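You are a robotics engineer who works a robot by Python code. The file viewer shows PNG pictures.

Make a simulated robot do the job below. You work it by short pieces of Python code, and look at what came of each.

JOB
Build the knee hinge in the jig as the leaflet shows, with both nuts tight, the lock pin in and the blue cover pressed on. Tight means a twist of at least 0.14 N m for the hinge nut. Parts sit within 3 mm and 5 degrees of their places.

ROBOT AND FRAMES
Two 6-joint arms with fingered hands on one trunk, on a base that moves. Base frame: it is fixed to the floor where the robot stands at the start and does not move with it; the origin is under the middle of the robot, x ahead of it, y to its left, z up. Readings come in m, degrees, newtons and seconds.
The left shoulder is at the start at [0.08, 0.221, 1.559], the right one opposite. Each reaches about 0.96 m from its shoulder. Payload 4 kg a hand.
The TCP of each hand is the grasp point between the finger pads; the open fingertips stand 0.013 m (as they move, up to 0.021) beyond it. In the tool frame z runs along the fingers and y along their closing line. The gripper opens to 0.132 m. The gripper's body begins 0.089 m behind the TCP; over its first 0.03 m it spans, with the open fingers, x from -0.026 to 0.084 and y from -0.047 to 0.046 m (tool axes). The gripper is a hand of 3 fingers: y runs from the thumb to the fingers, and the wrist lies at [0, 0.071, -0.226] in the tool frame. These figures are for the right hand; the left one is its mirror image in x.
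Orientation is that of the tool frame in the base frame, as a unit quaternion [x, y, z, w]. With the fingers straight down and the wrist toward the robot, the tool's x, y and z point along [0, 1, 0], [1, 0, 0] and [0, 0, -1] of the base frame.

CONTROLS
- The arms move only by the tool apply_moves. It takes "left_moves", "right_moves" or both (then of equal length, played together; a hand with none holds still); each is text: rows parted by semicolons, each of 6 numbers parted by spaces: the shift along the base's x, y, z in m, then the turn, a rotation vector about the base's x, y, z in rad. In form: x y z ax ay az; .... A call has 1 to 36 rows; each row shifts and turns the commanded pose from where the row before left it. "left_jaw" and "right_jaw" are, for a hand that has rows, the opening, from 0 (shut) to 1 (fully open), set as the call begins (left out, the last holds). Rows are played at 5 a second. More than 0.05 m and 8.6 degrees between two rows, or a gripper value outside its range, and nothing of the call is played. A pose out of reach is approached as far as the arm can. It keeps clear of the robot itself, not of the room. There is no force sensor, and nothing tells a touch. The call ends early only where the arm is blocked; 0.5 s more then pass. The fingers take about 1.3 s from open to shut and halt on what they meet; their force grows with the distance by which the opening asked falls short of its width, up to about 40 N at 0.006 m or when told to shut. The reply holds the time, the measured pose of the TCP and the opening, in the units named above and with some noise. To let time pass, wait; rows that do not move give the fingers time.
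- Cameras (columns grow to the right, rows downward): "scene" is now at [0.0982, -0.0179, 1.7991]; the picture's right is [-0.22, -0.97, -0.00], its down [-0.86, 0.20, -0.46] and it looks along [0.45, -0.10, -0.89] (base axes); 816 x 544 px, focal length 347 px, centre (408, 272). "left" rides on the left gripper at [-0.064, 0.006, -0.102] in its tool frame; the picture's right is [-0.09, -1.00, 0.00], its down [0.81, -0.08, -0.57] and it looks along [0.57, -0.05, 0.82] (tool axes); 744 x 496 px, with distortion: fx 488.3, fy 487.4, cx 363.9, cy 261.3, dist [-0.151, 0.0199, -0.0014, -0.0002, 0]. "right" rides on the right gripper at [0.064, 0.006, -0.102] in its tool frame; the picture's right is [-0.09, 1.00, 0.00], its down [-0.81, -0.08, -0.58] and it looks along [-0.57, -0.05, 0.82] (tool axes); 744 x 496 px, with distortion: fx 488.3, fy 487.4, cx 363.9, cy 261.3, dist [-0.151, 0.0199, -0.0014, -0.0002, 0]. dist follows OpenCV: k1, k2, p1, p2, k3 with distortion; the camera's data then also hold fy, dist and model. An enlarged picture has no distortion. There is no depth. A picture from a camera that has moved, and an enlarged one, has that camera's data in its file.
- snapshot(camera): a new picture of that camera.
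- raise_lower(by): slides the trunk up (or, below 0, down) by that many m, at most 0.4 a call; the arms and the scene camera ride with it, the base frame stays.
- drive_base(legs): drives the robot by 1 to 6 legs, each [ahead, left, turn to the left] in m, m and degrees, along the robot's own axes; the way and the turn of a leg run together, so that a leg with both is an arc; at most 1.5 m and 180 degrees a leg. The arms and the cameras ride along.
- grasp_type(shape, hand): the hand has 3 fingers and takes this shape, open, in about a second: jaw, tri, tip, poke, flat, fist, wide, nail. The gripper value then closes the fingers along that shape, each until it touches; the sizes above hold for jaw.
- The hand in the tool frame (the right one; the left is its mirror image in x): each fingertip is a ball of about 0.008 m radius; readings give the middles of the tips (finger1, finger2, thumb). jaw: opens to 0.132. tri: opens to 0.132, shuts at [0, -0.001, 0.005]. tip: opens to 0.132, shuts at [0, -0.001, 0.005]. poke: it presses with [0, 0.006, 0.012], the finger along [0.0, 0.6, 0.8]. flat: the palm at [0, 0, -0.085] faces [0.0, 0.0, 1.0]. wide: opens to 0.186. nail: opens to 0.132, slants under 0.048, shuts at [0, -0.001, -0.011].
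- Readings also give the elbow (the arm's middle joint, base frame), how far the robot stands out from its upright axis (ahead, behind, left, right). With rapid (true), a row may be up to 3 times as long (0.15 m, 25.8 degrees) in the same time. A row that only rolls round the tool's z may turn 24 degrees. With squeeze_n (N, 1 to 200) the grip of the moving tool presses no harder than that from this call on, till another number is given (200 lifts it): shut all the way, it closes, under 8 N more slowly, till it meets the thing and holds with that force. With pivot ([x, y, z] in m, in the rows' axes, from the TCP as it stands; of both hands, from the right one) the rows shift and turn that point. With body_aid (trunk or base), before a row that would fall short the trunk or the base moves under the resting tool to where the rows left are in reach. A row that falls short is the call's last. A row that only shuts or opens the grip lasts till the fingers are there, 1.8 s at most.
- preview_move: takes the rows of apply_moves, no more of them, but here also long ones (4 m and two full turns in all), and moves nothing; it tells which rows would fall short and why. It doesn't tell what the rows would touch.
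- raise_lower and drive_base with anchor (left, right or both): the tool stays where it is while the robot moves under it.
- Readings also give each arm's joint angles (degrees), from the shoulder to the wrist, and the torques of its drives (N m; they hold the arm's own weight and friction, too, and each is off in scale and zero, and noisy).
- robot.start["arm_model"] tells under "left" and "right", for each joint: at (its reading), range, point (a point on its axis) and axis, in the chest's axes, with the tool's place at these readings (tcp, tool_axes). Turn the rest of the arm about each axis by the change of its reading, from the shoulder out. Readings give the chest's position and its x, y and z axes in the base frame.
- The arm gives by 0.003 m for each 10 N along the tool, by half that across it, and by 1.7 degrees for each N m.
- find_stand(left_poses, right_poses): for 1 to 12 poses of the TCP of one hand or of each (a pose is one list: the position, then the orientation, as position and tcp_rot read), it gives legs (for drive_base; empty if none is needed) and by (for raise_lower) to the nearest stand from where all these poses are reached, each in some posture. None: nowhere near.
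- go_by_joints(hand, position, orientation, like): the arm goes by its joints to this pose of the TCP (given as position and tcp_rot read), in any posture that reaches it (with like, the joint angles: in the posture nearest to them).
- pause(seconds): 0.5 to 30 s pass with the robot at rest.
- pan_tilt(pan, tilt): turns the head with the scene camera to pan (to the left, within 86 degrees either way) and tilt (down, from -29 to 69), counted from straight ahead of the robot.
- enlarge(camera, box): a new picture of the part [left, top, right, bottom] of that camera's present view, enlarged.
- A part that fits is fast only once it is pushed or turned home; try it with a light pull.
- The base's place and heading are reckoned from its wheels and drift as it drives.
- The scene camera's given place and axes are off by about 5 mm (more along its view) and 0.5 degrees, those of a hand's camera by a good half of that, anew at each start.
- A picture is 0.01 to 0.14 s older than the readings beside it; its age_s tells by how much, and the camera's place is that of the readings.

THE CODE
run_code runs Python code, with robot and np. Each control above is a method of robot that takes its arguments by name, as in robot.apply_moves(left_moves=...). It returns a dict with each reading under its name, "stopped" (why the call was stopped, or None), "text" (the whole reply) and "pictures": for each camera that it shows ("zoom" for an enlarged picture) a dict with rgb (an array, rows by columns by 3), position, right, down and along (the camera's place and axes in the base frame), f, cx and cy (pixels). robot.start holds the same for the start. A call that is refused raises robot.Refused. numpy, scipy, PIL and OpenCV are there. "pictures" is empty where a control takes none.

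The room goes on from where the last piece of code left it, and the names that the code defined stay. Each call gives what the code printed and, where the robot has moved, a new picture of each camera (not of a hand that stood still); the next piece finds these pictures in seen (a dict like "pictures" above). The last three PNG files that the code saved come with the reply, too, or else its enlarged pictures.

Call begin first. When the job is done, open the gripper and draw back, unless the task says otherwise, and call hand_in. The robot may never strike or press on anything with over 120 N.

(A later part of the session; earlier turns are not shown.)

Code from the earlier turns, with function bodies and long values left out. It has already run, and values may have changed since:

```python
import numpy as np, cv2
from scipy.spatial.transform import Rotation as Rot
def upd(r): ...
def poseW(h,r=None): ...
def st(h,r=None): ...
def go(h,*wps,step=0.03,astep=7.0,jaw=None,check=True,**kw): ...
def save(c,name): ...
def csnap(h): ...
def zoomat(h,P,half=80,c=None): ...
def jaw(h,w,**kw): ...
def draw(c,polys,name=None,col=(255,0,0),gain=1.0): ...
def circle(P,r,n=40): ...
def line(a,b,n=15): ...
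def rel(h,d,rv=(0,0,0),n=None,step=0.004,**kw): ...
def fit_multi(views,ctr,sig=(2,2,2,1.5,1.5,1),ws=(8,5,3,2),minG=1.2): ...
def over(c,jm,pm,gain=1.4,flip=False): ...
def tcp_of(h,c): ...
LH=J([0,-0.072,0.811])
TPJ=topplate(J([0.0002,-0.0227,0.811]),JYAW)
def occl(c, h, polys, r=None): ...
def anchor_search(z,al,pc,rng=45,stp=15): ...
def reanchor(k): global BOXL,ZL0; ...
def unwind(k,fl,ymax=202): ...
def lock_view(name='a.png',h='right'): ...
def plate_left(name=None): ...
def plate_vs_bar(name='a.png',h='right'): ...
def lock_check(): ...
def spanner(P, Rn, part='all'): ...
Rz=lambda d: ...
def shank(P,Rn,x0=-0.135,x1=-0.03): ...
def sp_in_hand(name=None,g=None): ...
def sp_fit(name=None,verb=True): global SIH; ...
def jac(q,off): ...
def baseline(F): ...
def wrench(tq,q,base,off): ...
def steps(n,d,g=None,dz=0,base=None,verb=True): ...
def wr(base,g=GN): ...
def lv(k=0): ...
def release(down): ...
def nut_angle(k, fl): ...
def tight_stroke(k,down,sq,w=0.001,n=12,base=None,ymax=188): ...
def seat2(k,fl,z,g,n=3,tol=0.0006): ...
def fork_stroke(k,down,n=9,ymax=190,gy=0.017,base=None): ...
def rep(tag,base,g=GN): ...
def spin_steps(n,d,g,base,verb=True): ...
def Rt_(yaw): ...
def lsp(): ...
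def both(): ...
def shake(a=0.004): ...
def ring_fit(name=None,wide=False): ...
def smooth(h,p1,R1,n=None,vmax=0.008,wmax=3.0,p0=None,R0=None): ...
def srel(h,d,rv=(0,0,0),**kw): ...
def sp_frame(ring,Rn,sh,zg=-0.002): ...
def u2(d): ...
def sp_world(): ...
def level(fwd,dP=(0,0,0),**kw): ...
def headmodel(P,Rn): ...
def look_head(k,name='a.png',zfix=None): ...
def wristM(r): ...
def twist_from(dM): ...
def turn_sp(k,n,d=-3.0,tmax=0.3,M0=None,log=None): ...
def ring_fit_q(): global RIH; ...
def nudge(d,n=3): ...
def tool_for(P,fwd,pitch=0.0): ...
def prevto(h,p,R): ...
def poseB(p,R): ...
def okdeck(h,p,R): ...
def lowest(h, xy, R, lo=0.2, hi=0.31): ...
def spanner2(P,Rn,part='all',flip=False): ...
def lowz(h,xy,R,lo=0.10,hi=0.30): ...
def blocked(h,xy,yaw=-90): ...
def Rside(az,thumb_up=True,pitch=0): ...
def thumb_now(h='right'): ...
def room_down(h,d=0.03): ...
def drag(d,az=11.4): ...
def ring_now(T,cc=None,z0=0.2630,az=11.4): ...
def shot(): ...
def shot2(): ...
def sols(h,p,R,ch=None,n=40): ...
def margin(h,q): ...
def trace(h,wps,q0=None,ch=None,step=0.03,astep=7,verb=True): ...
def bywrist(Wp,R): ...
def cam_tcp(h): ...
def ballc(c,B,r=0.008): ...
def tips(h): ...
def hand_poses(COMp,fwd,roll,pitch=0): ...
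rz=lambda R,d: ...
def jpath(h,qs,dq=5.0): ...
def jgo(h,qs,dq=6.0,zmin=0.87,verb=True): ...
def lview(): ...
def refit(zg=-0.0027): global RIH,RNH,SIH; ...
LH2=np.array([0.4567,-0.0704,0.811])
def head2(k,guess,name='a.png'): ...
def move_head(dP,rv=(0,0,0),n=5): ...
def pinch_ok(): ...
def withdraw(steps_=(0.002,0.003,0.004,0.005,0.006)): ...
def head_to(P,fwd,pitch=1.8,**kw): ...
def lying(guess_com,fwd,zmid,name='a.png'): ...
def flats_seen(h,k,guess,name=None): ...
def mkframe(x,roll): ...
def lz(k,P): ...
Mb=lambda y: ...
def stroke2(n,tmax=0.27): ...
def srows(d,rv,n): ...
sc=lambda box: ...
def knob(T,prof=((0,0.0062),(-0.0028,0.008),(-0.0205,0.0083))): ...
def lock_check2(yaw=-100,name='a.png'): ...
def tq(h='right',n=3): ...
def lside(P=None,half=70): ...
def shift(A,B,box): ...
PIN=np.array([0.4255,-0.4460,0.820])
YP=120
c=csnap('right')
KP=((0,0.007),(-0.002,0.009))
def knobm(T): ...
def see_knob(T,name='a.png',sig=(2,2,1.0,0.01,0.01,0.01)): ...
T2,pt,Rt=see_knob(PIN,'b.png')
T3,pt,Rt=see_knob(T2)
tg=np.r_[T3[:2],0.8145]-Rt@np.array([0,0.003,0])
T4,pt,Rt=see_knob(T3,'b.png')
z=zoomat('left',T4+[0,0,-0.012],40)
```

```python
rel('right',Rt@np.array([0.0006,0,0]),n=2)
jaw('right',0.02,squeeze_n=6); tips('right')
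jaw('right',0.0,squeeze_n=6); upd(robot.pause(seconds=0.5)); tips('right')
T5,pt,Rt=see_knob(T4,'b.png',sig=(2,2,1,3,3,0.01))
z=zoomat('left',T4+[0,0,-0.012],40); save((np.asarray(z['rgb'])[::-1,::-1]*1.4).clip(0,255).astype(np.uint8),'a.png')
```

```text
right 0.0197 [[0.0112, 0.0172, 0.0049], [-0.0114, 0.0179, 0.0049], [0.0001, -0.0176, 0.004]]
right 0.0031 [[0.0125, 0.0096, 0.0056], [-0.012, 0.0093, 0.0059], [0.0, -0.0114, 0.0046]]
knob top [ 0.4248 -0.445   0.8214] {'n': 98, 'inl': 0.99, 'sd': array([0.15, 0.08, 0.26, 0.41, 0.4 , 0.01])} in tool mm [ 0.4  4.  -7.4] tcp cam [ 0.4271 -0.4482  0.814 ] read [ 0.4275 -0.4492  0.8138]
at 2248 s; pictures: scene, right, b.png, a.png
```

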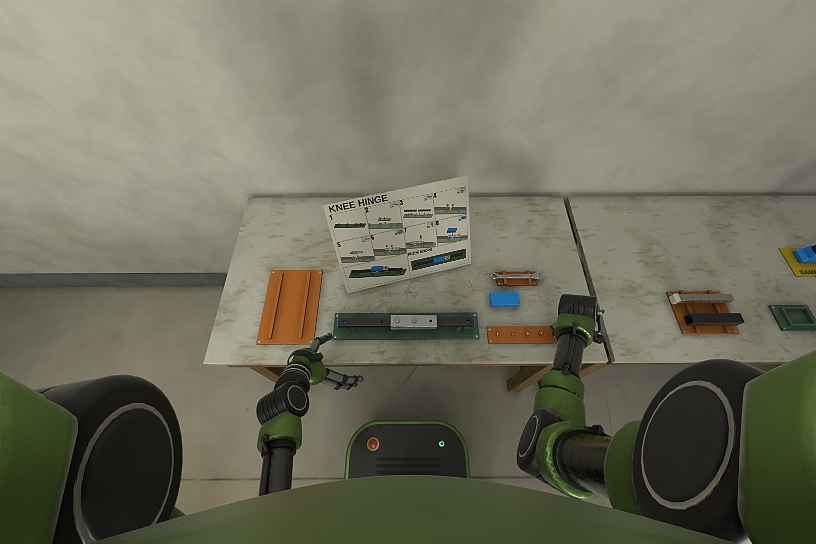

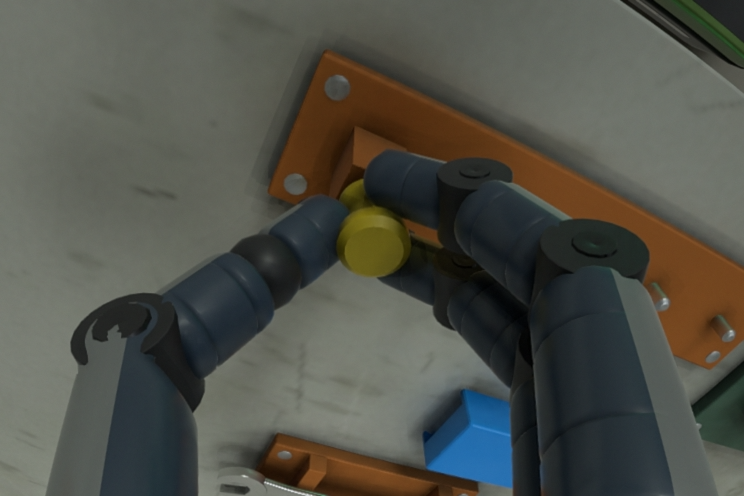

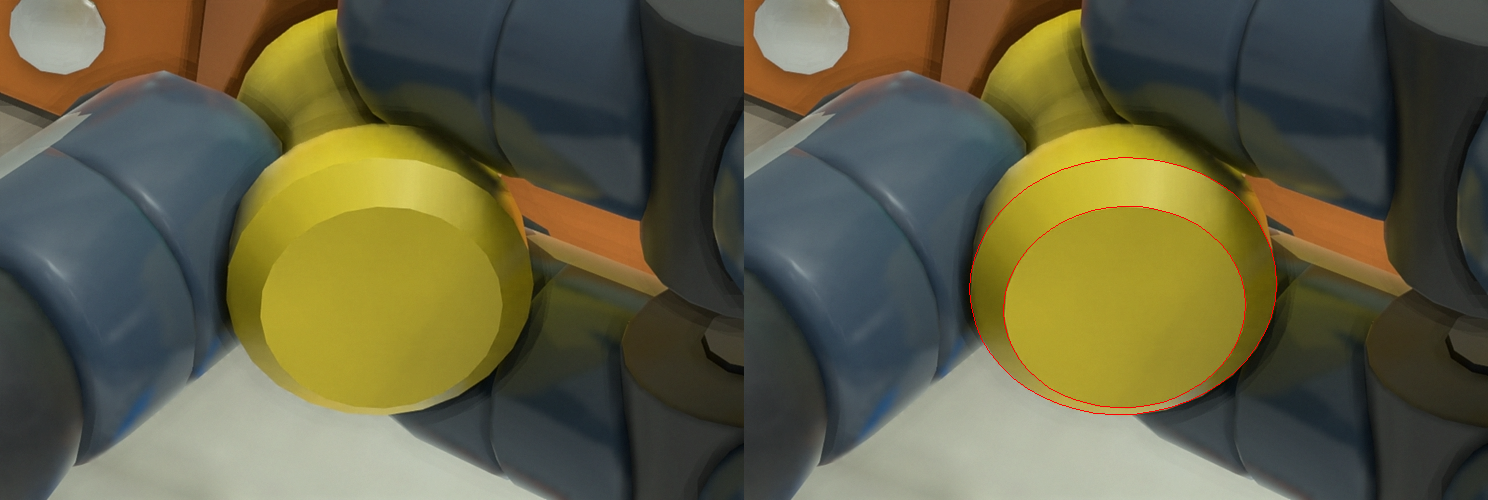

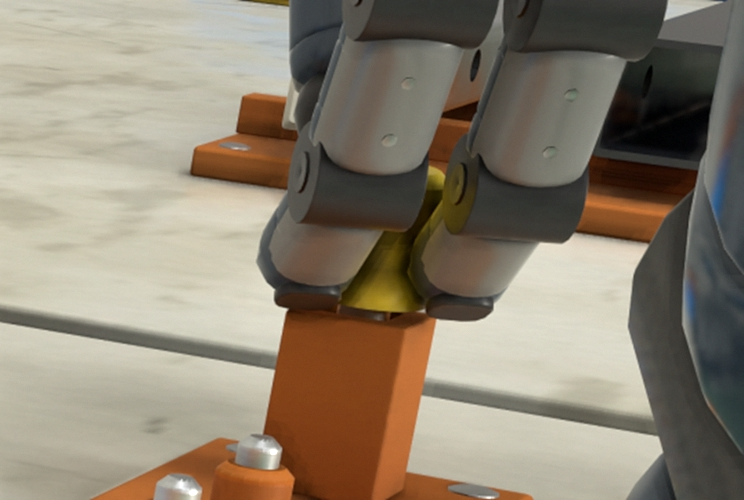

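```python
rel('right',[0,0,0.020],n=8); tips('right')
T6,pt,Rt=see_knob(T5+[0,0,0.02],'b.png',sig=(2,2,1,3,3,0.01))
z=zoomat('left',T4+[0,0,-0.008],40); save((np.asarray(z['rgb'])[::-1,::-1]*1.4).clip(0,255).astype(np.uint8),'a.png')
```

```text
right 0.0031 [[0.0125, 0.0096, 0.0056], [-0.012, 0.0086, 0.0053], [0.0, -0.0114, 0.0046]]
knob top [ 0.4252 -0.4447  0.8401] {'n': 98, 'inl': 1.0, 'sd': array([0.15, 0.08, 0.26, 0.41, 0.4 , 0.01])} in tool mm [ 0.5  4.1 -7.6] tcp cam [ 0.4277 -0.448   0.8325] read [ 0.4265 -0.4489  0.8352]
at 2251 s; pictures: scene, right, b.png, a.png
```

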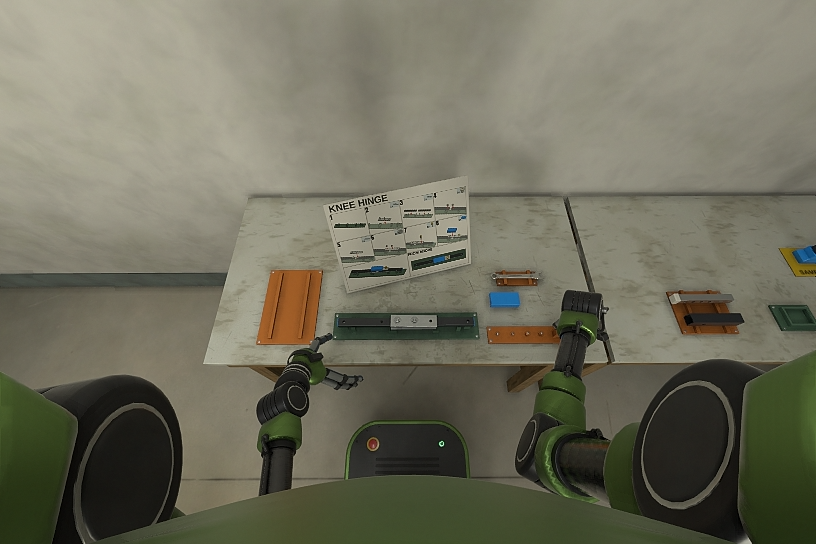

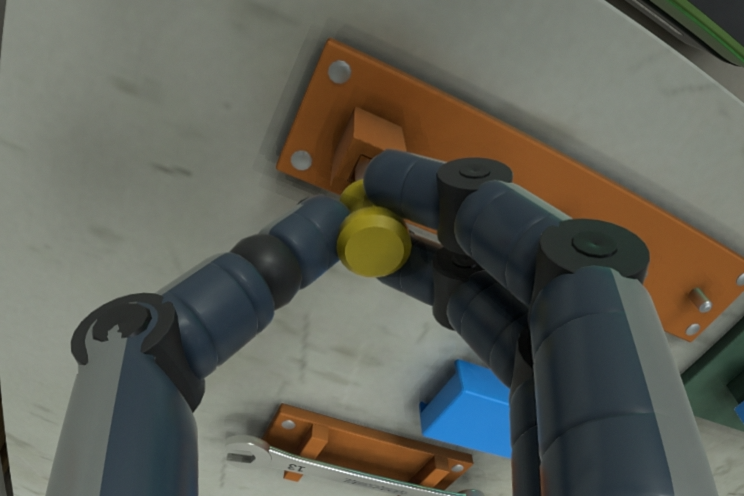

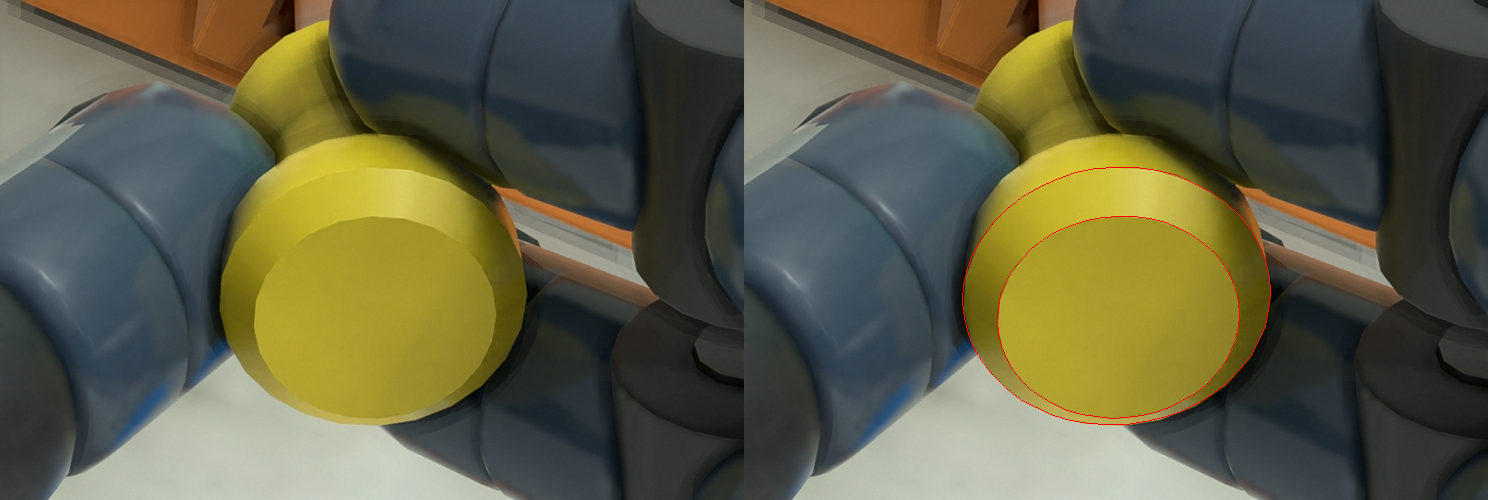

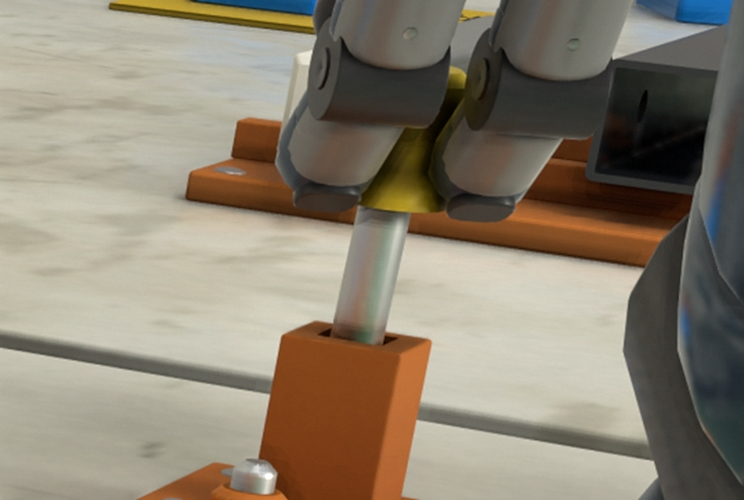

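```python
rel('right',[0,0,0.022],n=8); tips('right')
T7,pt,Rt=see_knob(T6+[0,0,0.022],'b.png',sig=(2,2,1,3,3,0.01))
z=zoomat('left',T4+[0,0,0.0],40); save((np.asarray(z['rgb'])[::-1,::-1]*1.4).clip(0,255).astype(np.uint8),'a.png')
```

```text
right 0.0032 [[0.0117, 0.0088, 0.0054], [-0.012, 0.0086, 0.0053], [0.0008, -0.0108, 0.0043]]
knob top [ 0.4226 -0.4443  0.8644] {'n': 98, 'inl': 0.97, 'sd': array([0.15, 0.08, 0.26, 0.4 , 0.4 , 0.01])} in tool mm [-0.   4.9 -7.3] tcp cam [ 0.425  -0.4486  0.8571] read [ 0.4273 -0.4486  0.8562]
at 2253 s; pictures: scene, right, b.png, a.png
```

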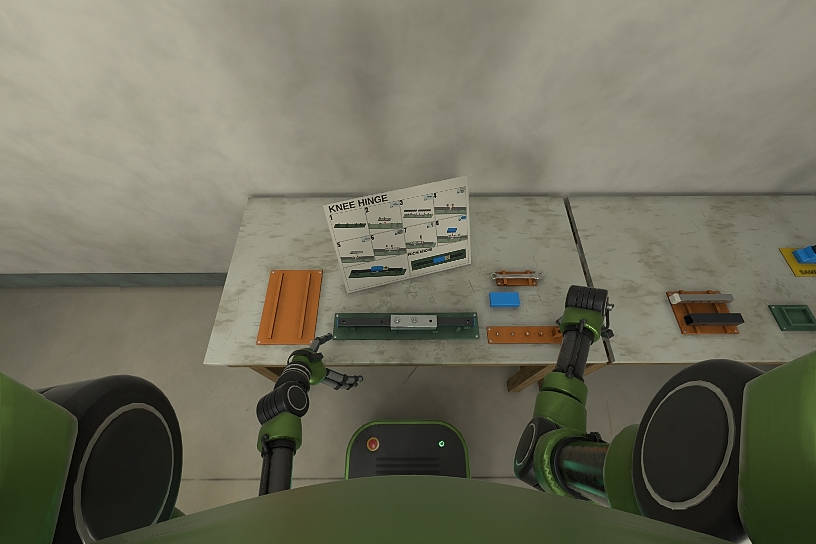

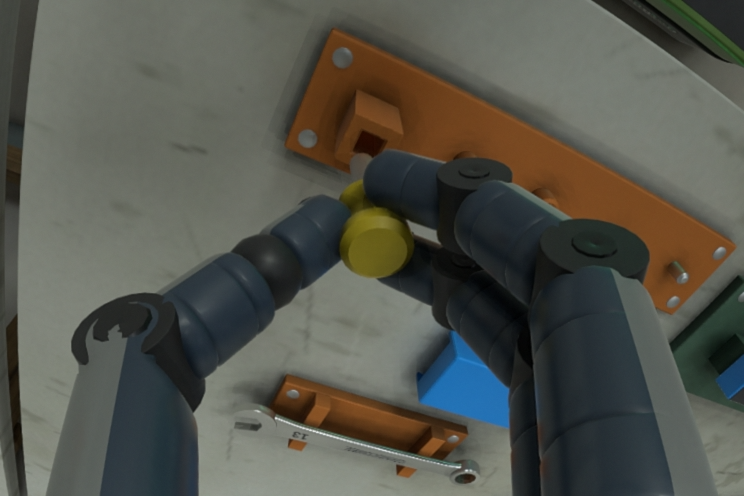

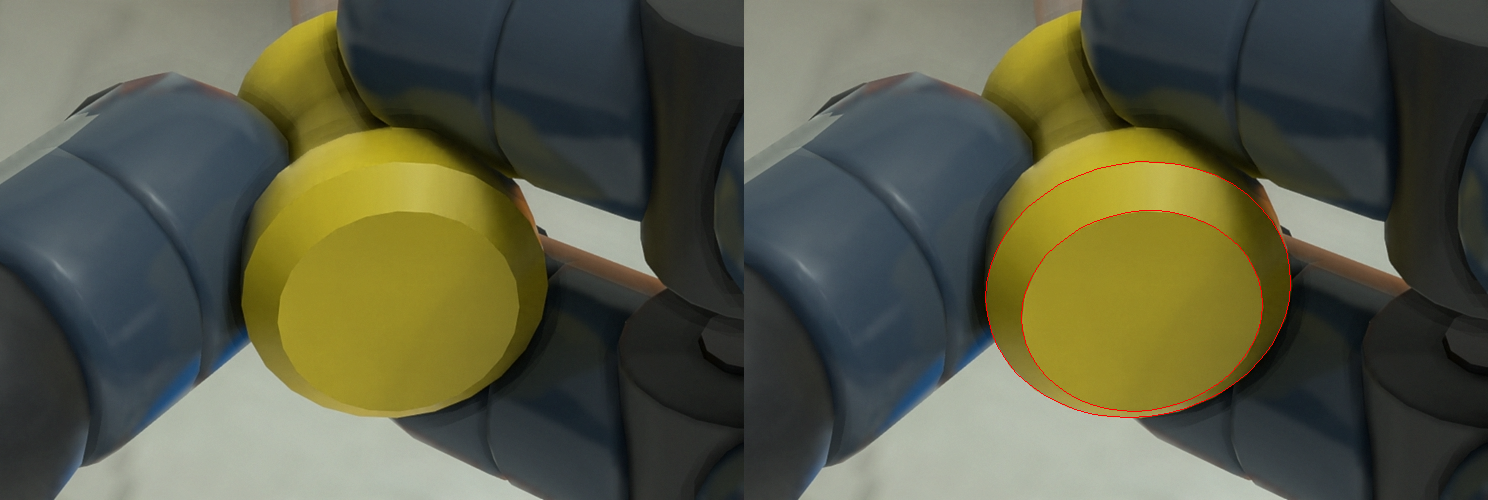

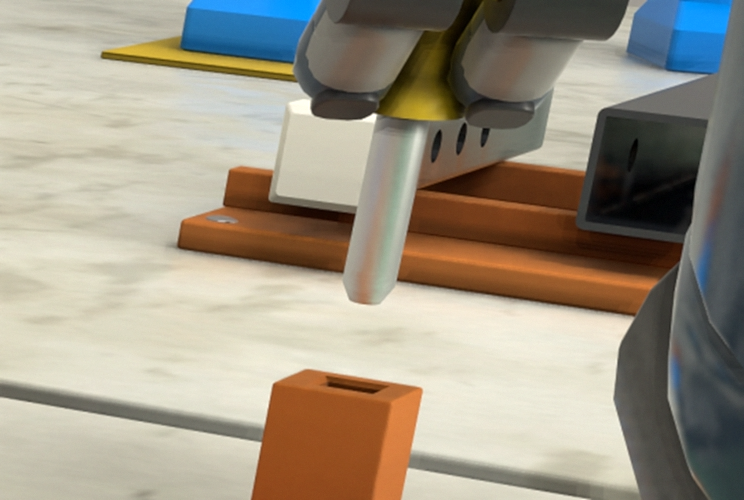

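```python
smooth('right',np.array([0.43,-0.40,0.89]),YP,vmax=0.01)
smooth('right',np.array([0.4575,-0.075,0.88]),YP+8,vmax=0.016); st('right'); tips('right')
upd(robot.pause(seconds=0.5)); p,R=poseW('right')
zl=zoomat('left',p+[0,0,-0.035],110); c=csnap('right'); zr=zoomat('right',p+R@np.array([0,0.003,0.015]),140,c)
save((np.hstack([np.asarray(zl['rgb'])[::-1,::-1],np.asarray(zr['rgb'])])*1.4).clip(0,255).astype(np.uint8),'a.png')
```

```text
right p [ 0.4569 -0.0764  0.8796] yaw 128.3 z [ 0.001  0.003 -1.   ] w 0.0032 q [-31.2, 1.6, 0.0, 85.4, -39.8, -82.8, -93.6] t 2262.2
right 0.0032 [[0.0117, 0.0088, 0.0054], [-0.012, 0.0086, 0.0053], [0.0002, -0.0095, 0.0032]]
at 2263 s; pictures: scene, right, a.png
```

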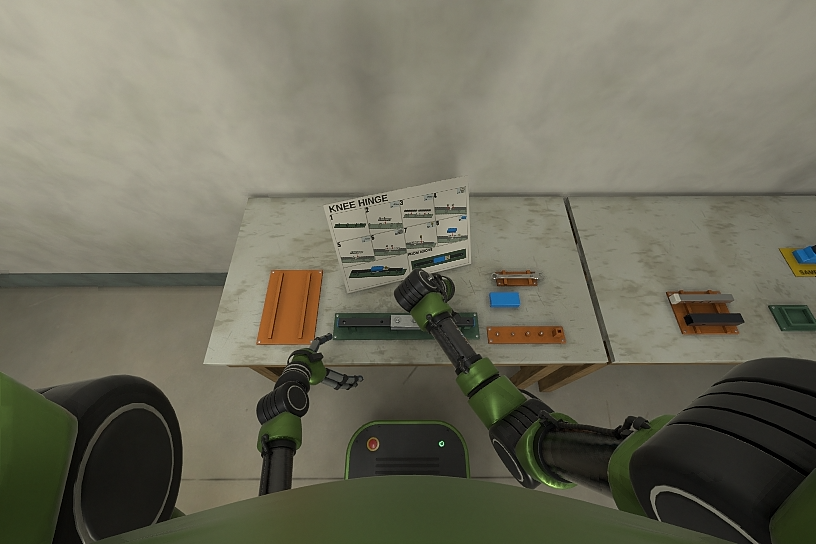

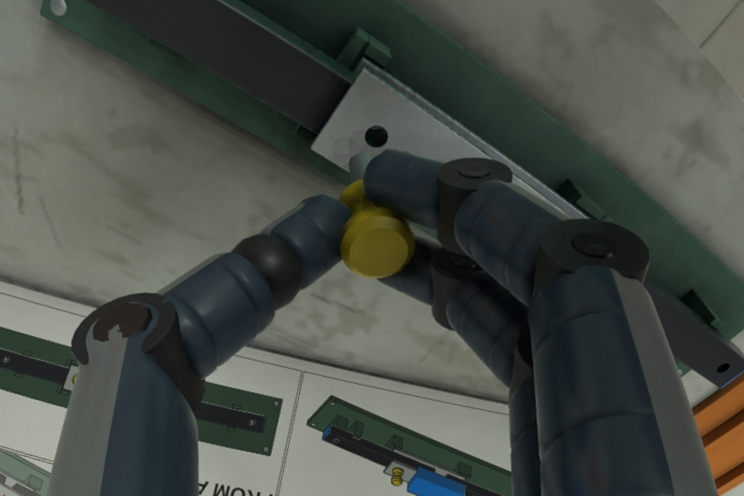

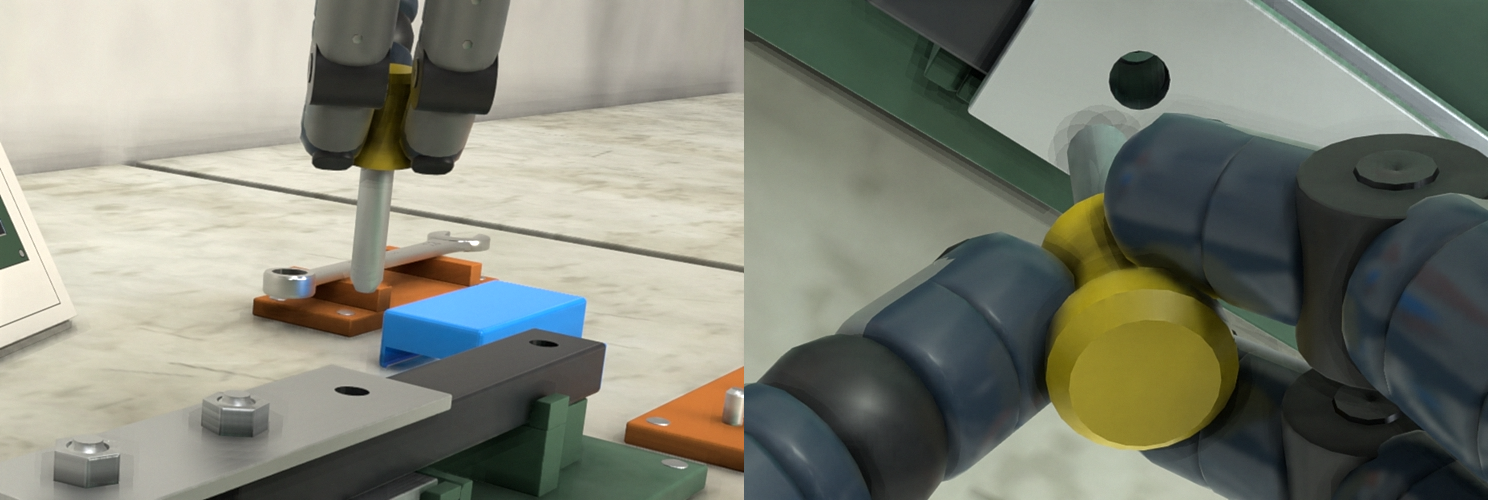

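```python
def ring(C,a,r,n=50,a0=0,a1=360,ref=None):
    a=a/np.linalg.norm(a); u=np.array([1.,0,0]) if ref is None else np.array(ref,float); u=u-a*(u@a); u/=np.linalg.norm(u); v=np.cross(a,u)
    t=np.radians(np.linspace(a0,a1,n)); return C+r*(np.outer(np.cos(t),u)+np.outer(np.sin(t),v))
def sil(T,a,c,s0,s1,r0,r1,sg,n=20):
    w=np.cross(a,T+a*(s0+s1)/2-c['position']); w/=np.linalg.norm(w); return line(T+a*s0+sg*w*r0,T+a*s1+sg*w*r1,n)
PL=0.052
def pin_left(T,a,c,smax=None):
    smax=smax or PL-0.004
    m=[sil(T,a,c,0.024,smax,0.004,0.004,s,24) for s in (1,-1)]
    if smax>PL-0.0045: m+=[sil(T,a,c,PL-0.003,PL-0.0003,0.0038,0.0026,s,5) for s in (1,-1)]+[ring(T+a*PL,a,0.0025,10,-60,60,ref=c['position']-T)]
    return m
def pin_right(T,a,c):
    sg=1 if (np.cross(a,T-c['position'])@c['right'])<0 else -1
    return [ring(T,a,0.007),ring(T+a*0.002,a,0.009),sil(T,a,c,0.034,0.047,0.004,0.004,sg,14)]
def fit_pin(T,a,zl,zr,name='a.png',smax=None,sig=(2,2,1.5,3,3,0.01),ws=(10,7,5,3,2)):
    for k in range(2):
        ml,mr=pin_left(T,a,zl,smax),pin_right(T,a,zr); ctr=T+a*0.012
        x,tf,info=fit_multi([(zl,ml),(zr,mr)],ctr,sig=sig,ws=ws if k==0 else (4,3,2),minG=0.5)
        T=tf([T[None]])[0][0]; a=Rot.from_rotvec(x[3:]).as_matrix()@a
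    save(np.hstack([draw(zl,pin_left(T,a,zl,smax),gain=1.4)[::-1,::-1],draw(zr,pin_right(T,a,zr),gain=1.4)]),name); return T,a,info
pt,Rt=tcp_of('right',c)
# anchor both zooms on the lock hole and plate end
def anch_hole(z,verb=True):
    return z
T=pt+Rt@np.array([0,0.005,-0.0073]); a=Rt@np.array([0.0,-0.1,1]); a/=np.linalg.norm(a)
hm=[circle(LH,0.00435,40)]
save(np.hstack([draw(zl,pin_left(T,a,zl)+hm+[TPJ[0]],gain=1.4)[::-1,::-1],draw(zr,pin_right(T,a,zr)+hm+[TPJ[0]],gain=1.4)]),'a.png')
print(LH,LH2,np.array(TPJ[0])[[0,-1]],len(TPJ))
```

```text
[ 0.456  -0.0704  0.811 ] [ 0.4567 -0.0704  0.811 ] [[0.4744 0.0464 0.811 ]
 [0.4744 0.0464 0.811 ]] 4
at 2263 s; pictures: a.png
```

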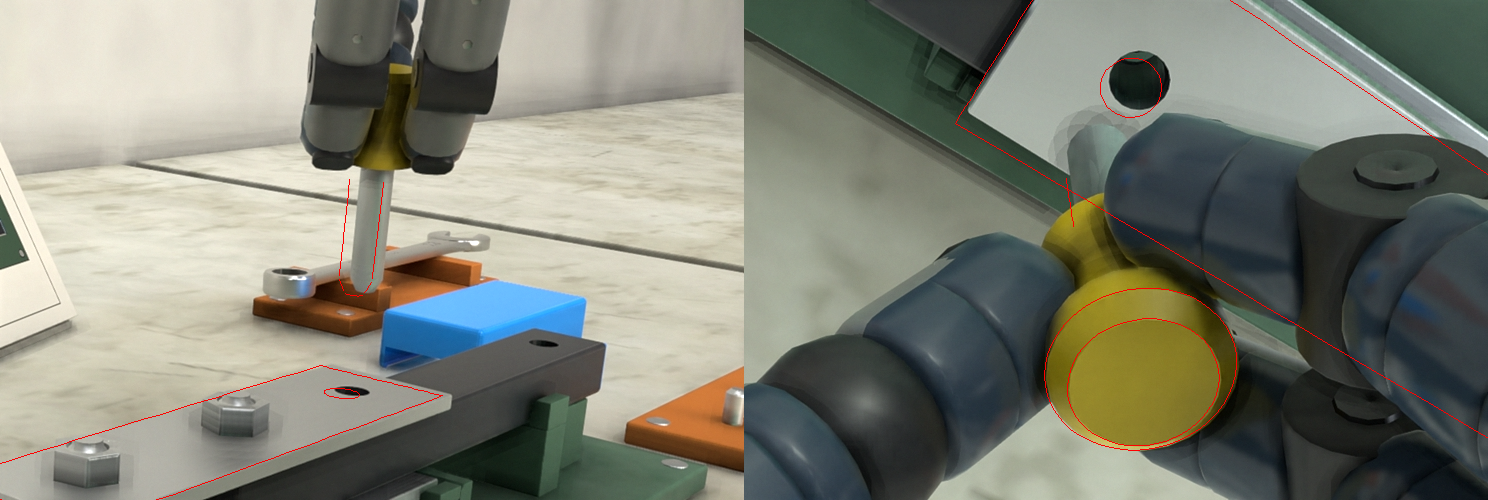

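```python
LHc=LH2.copy()
def plate_end(): 
    P=np.array(TPJ[0]); d=np.linalg.norm(np.diff(P,axis=0),axis=1)
    C=[LHc+[0.018,0.03,0],LHc+[0.018,-0.0182,0],LHc+[-0.018,-0.0182,0],LHc+[-0.018,0.01,0]]
    Rm=Rot.from_euler('z',-0.8,degrees=True).as_matrix(); C=[LHc+Rm@(x-LHc) for x in C]
    return [line(C[0],C[1],30),line(C[1],C[2],24),line(C[2],C[3],18)]
PT={'T':np.array([0,0.005,-0.0073]),'a':np.array([0.02,-0.08,1])}
def see_pin(name='a.png',hole_r=True,smax=None,hl=80,hr=130,verb=True):
    upd(robot.pause(seconds=0.5)); p,R=poseW('right'); c=csnap('right'); pt,Rt=tcp_of('right',c)
    T=pt+Rt@PT['T']; a=Rt@PT['a']; a/=np.linalg.norm(a)
    zl=zoomat('left',(LHc+T+a*0.02)/2,hl); zr=zoomat('right',p+R@np.array([0,0.001,0.022]),hr,c)
    am=[circle(LHc,0.00435,40)]+plate_end()
    zl,i1=anchor_search(zl,am,LHc,rng=25)
    amr=occl(zr,'right',am if hole_r else am[1:]) if False else (am if hole_r else am[1:])
    z0=zr; zr,i2=anchor_search(zr,amr,LHc,rng=25)
    # carry the pin's first guess along with the right camera's fix
    Rf=np.c_[zr['right'],zr['down'],zr['along']]@np.c_[z0['right'],z0['down'],z0['along']].T
    T=zr['position']+Rf@(T-z0['position']); a=Rf@a; pt=zr['position']+Rf@(pt-z0['position']); Rt=Rf@Rt
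    T,a,info=fit_pin(T,a,zl,zr,name,smax)
    save(np.hstack([over(zl,am,pin_left(T,a,zl,smax),1.4,True),over(zr,amr,pin_right(T,a,zr),1.4)]),name)
    PT['T']=Rt.T@(T-pt); PT['a']=Rt.T@a; tip=T+a*PL
    if verb: print('anch',i1,i2,'inl',info['inl'],'| tip-hole mm',((tip-LHc)*1000).round(2),'axis deg',np.degrees(a[:2]).round(2),'| in tool',(PT['T']*1000).round(1),np.degrees(PT['a'][:2]).round(1))
    return T,a,tip,pt,Rt
T,a,tip,pt,Rt=see_pin(hl=90); tips('right')
```

```text
anch (np.int64(-16), np.int64(1), 0.94) (np.int64(12), np.int64(-13), 0.96) inl 0.88 | tip-hole mm [ 2.16 -5.43 26.05] axis deg [ 2.82 -4.3 ] | in tool [ 0.1  5.1 -7.5] [ 0.6 -5.3]
right 0.0032 [[0.0117, 0.0088, 0.0054], [-0.012, 0.0086, 0.0053], [0.0002, -0.0095, 0.0032]]
at 2263 s; pictures: scene, a.png
```

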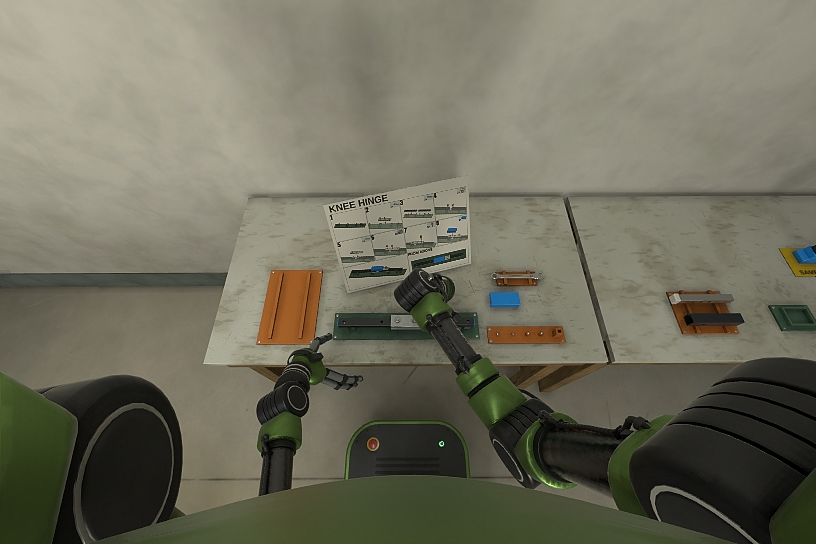

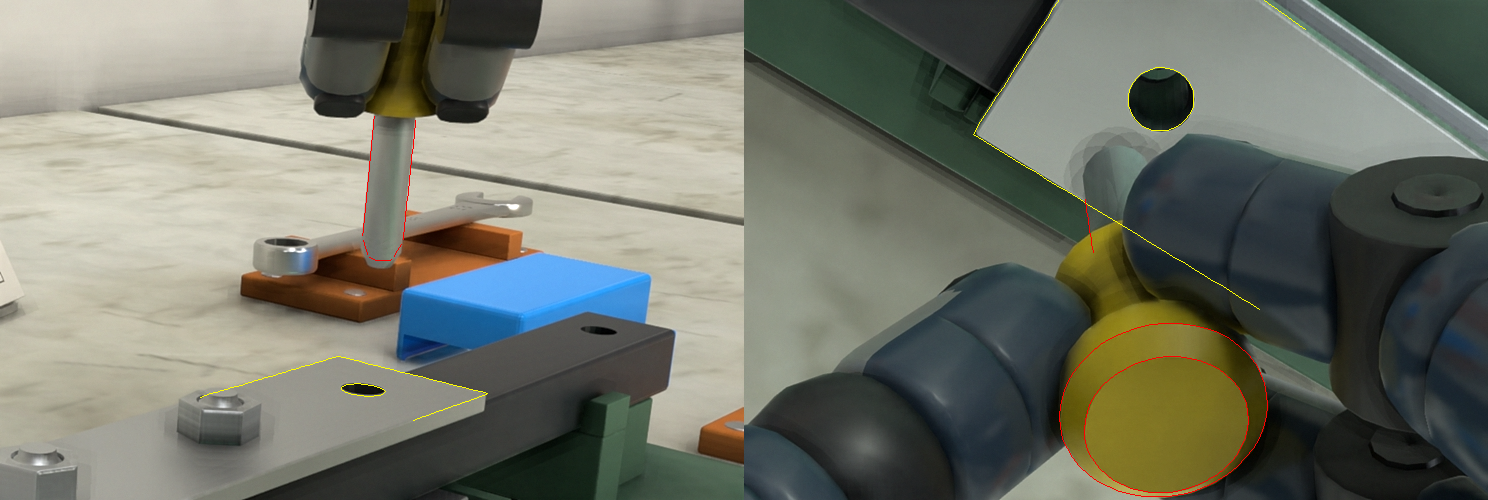

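```python
PL=0.0535
def pin_right(T,a,c):
    sg=1 if (np.cross(a,T-c['position'])@c['right'])<0 else -1
    w=np.cross(a,T-c['position']); cam=c['position']-T
    r1=ring(T+a*(PL-0.004),a,0.004,12,0,70,ref=cam); r2=ring(T+a*(PL-0.004),a,0.004,12,-70,0,ref=cam)
    rr=r1 if (r1[-1]-r2[0])@c['right']<0 else r2
    return [ring(T,a,0.007),ring(T+a*0.002,a,0.009),sil(T,a,c,0.042,PL-0.004,0.004,0.004,sg,12),rr]
T,a,tip,pt,Rt=see_pin('b.png',hl=90)
def plumb(T,a,tip,pt,tgt,adown=(0,0,-1),n=None):
    rv=np.cross(a,np.array(adown)/np.linalg.norm(adown)); Rr=Rot.from_rotvec(rv).as_matrix(); p1=np.array(tgt)+Rr@(pt-tip)
    d=p1-pt; k=n or max(4,int(np.linalg.norm(d)/0.003),int(np.degrees(np.linalg.norm(rv))/1.0)); print('move',(d*1000).round(1),np.degrees(rv).round(1))
    return rel('right',d,np.degrees(rv),n=k)
plumb(T,a,tip,pt,LHc+[0,0,0.008])
T,a,tip,pt,Rt=see_pin(hl=75); tips('right')
```

```text
anch (np.int64(-16), np.int64(1), 0.97) (np.int64(12), np.int64(-13), 0.95) inl 0.91 | tip-hole mm [ 2.24 -5.63 24.41] axis deg [ 2.73 -4.46] | in tool [-0.   5.1 -7.4] [ 0.8 -5.3]
move [ -0.1   2.1 -16.6] [4.5 2.7 0. ]
anch (np.int64(-19), np.int64(2), 0.9) (np.int64(22), np.int64(-10), 0.93) inl 0.86 | tip-hole mm [ 0.76 -0.14  8.53] axis deg [0.95 0.33] | in tool [ 0.2  5.1 -7.4] [-0.2 -5.6]
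right 0.0034 [[0.0117, 0.0088, 0.0054], [-0.0121, 0.0083, 0.0042], [0.0002, -0.0095, 0.0032]]
at 2266 s; pictures: scene, right, b.png, a.png
```

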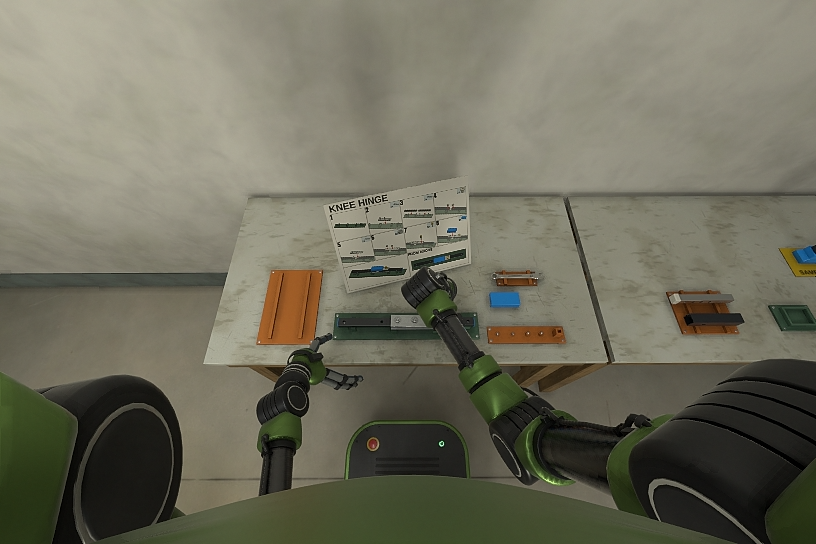

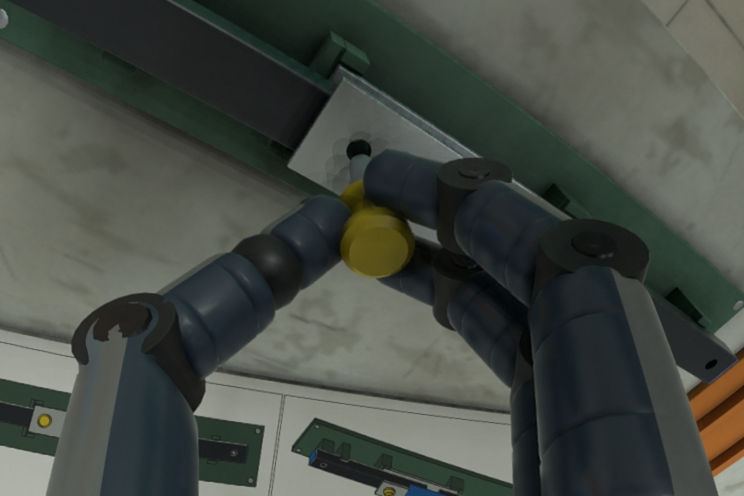

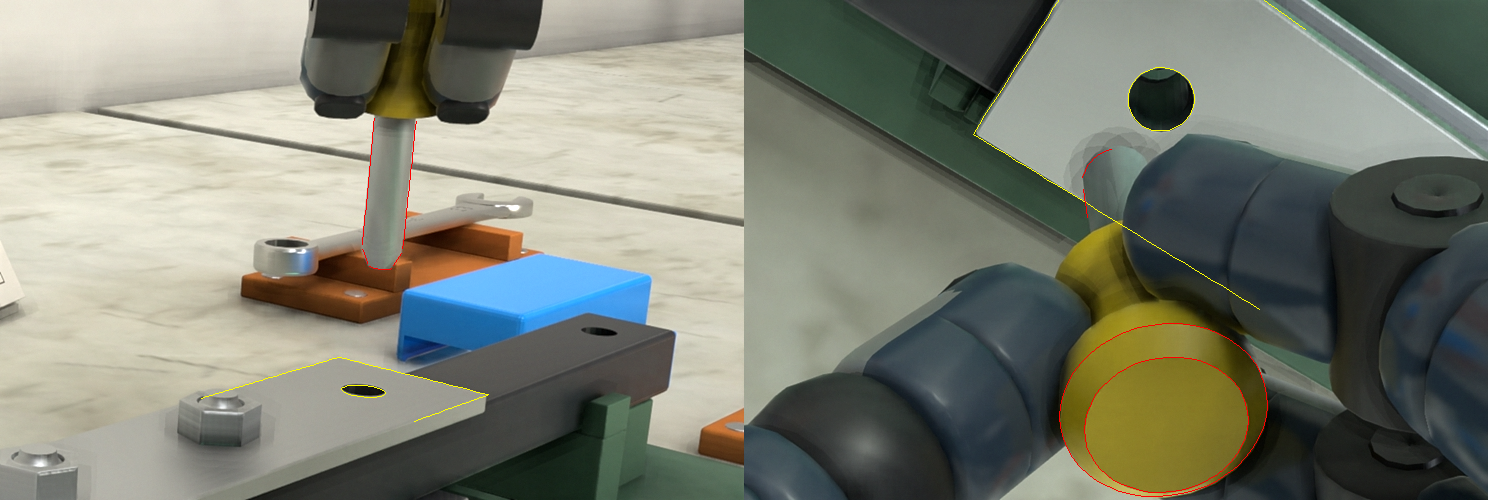

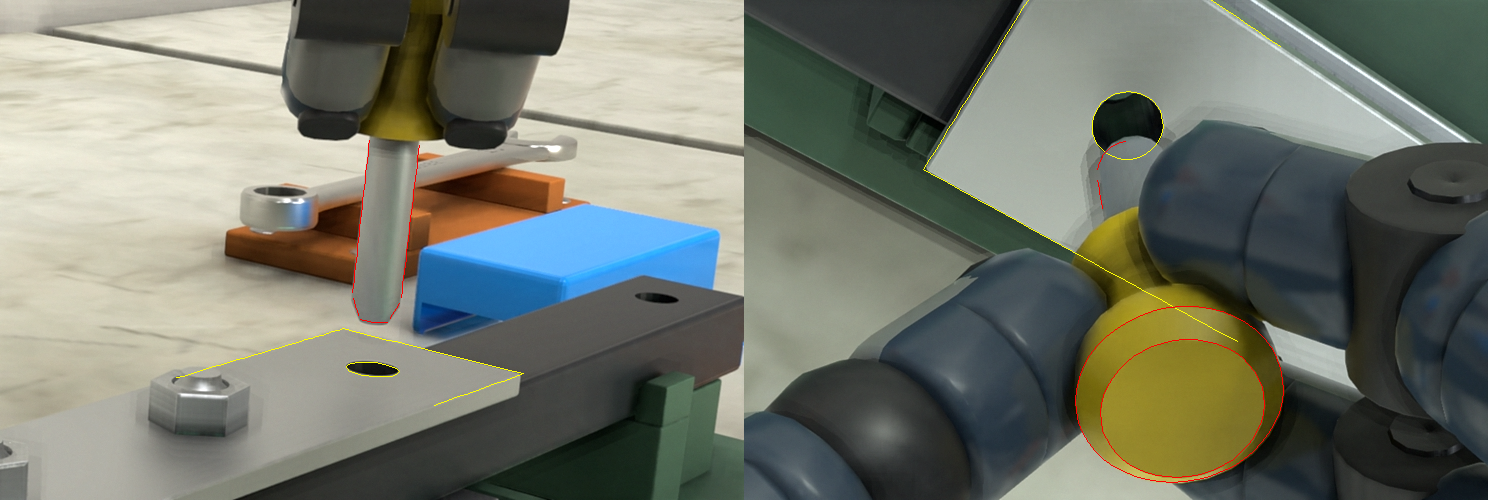

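```python
rel('right',[-0.0005,0.0002,-0.006],n=4)
T,a,tip,pt,Rt=see_pin('b.png',hl=70,hole_r=False); T0=tq(n=2)
e=LHc+[0.0003,0.0001,0]-tip
rel('right',[e[0]*0.7,e[1]*0.7,-0.0055],n=5); print((tq(n=2)-T0).round(2))
T,a,tip,pt,Rt=see_pin(hl=70,hole_r=False,smax=0.047); tips('right')
```

```text
anch (np.int64(-21), np.int64(2), 0.9) (np.int64(15), np.int64(-7), 0.94) inl 0.92 | tip-hole mm [0.15 0.33 1.83] axis deg [0.24 0.3 ] | in tool [ 1.   5.2 -8.5] [ 0.3 -5.2]
[ 0.05 -0.05  0.01  0.03 -0.03  0.01 -0.03]
anch (np.int64(-20), np.int64(1), 0.88) (np.int64(15), np.int64(-8), 0.98) inl 0.92 | tip-hole mm [ 1.28 -1.33 -1.52] axis deg [ 2.79 -1.09] | in tool [ 0.8  5.5 -8.8] [-0.8 -7.7]
right 0.0011 [[0.012, 0.0087, 0.0047], [-0.0121, 0.0068, 0.0047], [0.0001, -0.0087, 0.0029]]
at 2271 s; pictures: scene, right, b.png, a.png
```

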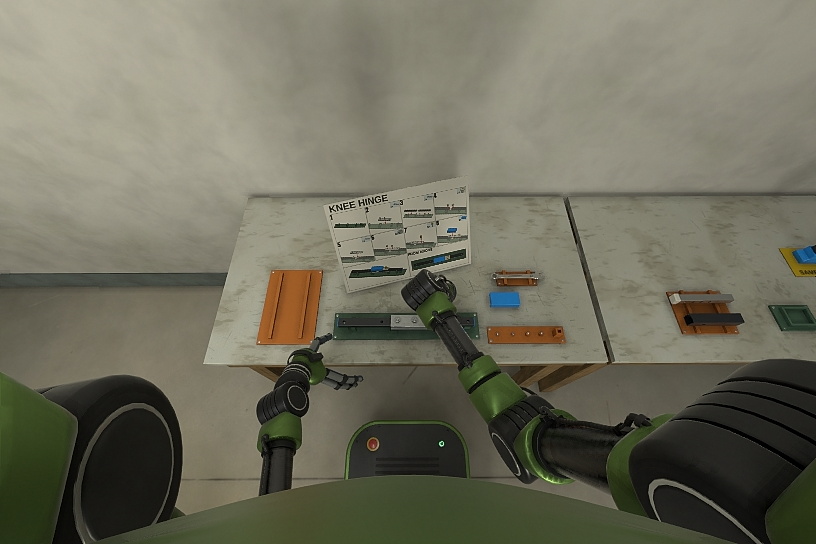

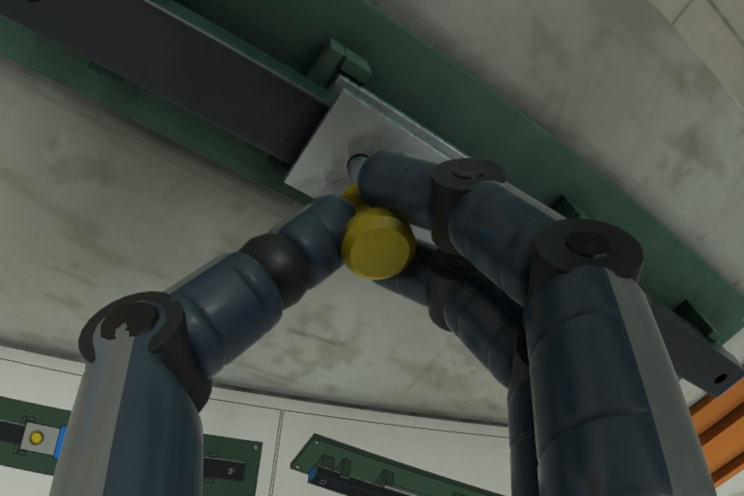

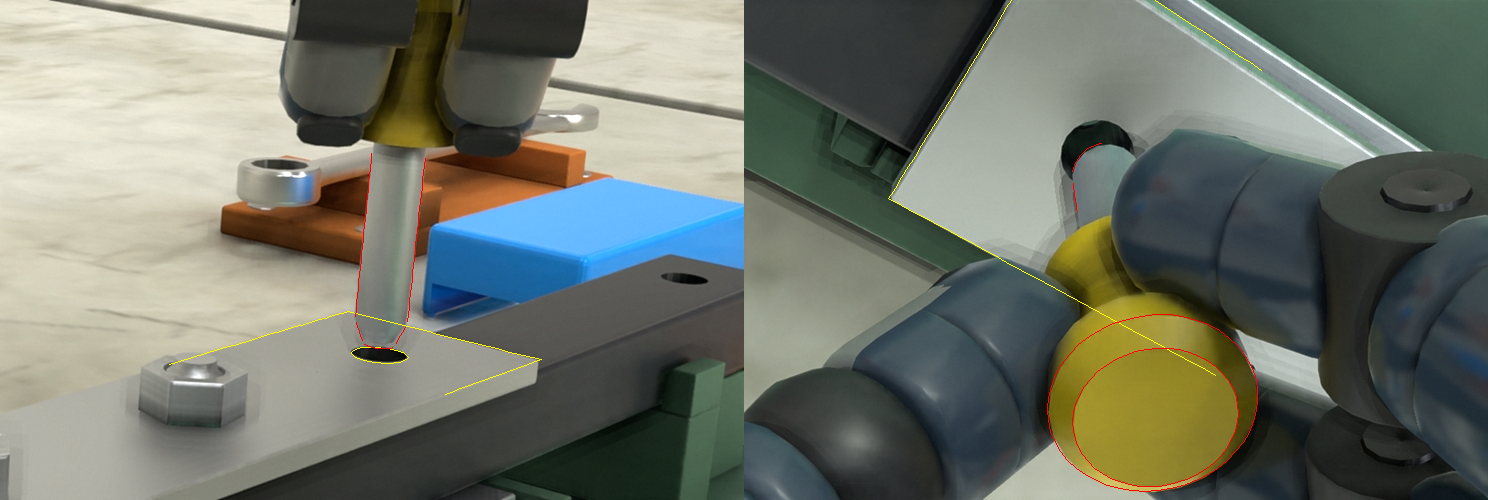

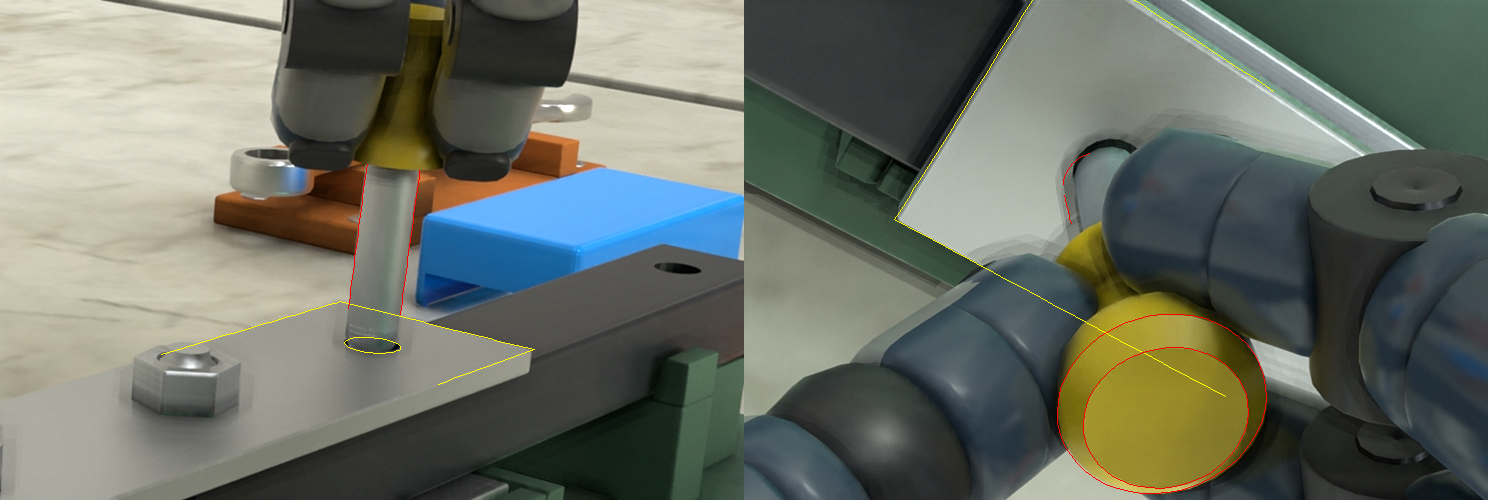

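```python
def pin_right(T,a,c): return [ring(T,a,0.007),ring(T+a*0.002,a,0.009)]
def pinstep(d,smax,name='a.png'):
    rel('right',d,n=max(3,int(np.linalg.norm(d)/0.001))); print('dT',(tq(n=2)-T0).round(2)); r=see_pin(name,hl=70,hole_r=False,smax=smax); tips('right'); print('  top-hole',((r[0]-LHc)*1000).round(2),'tcp',r[3]); return r
T,a,tip,pt,Rt=pinstep([0.0002,0,-0.003],0.045,'b.png')
```

```text
dT [ 0.21 -0.08  0.12  0.15 -0.05 -0.01 -0.04]
anch (np.int64(-20), np.int64(3), 0.89) (np.int64(11), np.int64(-13), 0.84) inl 0.97 | tip-hole mm [ 0.45 -0.45 -5.43] axis deg [1.18 0.48] | in tool [ 0.7  5.4 -9. ] [-0.5 -5.5]
right 0.0 [[0.0124, 0.0069, 0.0046], [-0.0119, 0.0056, 0.0054], [-0.0005, -0.0066, 0.0027]]
  top-hole [-0.65 -0.9  48.05] tcp [ 0.4595 -0.0743  0.8496]
at 2274 s; pictures: scene, right, b.png
```

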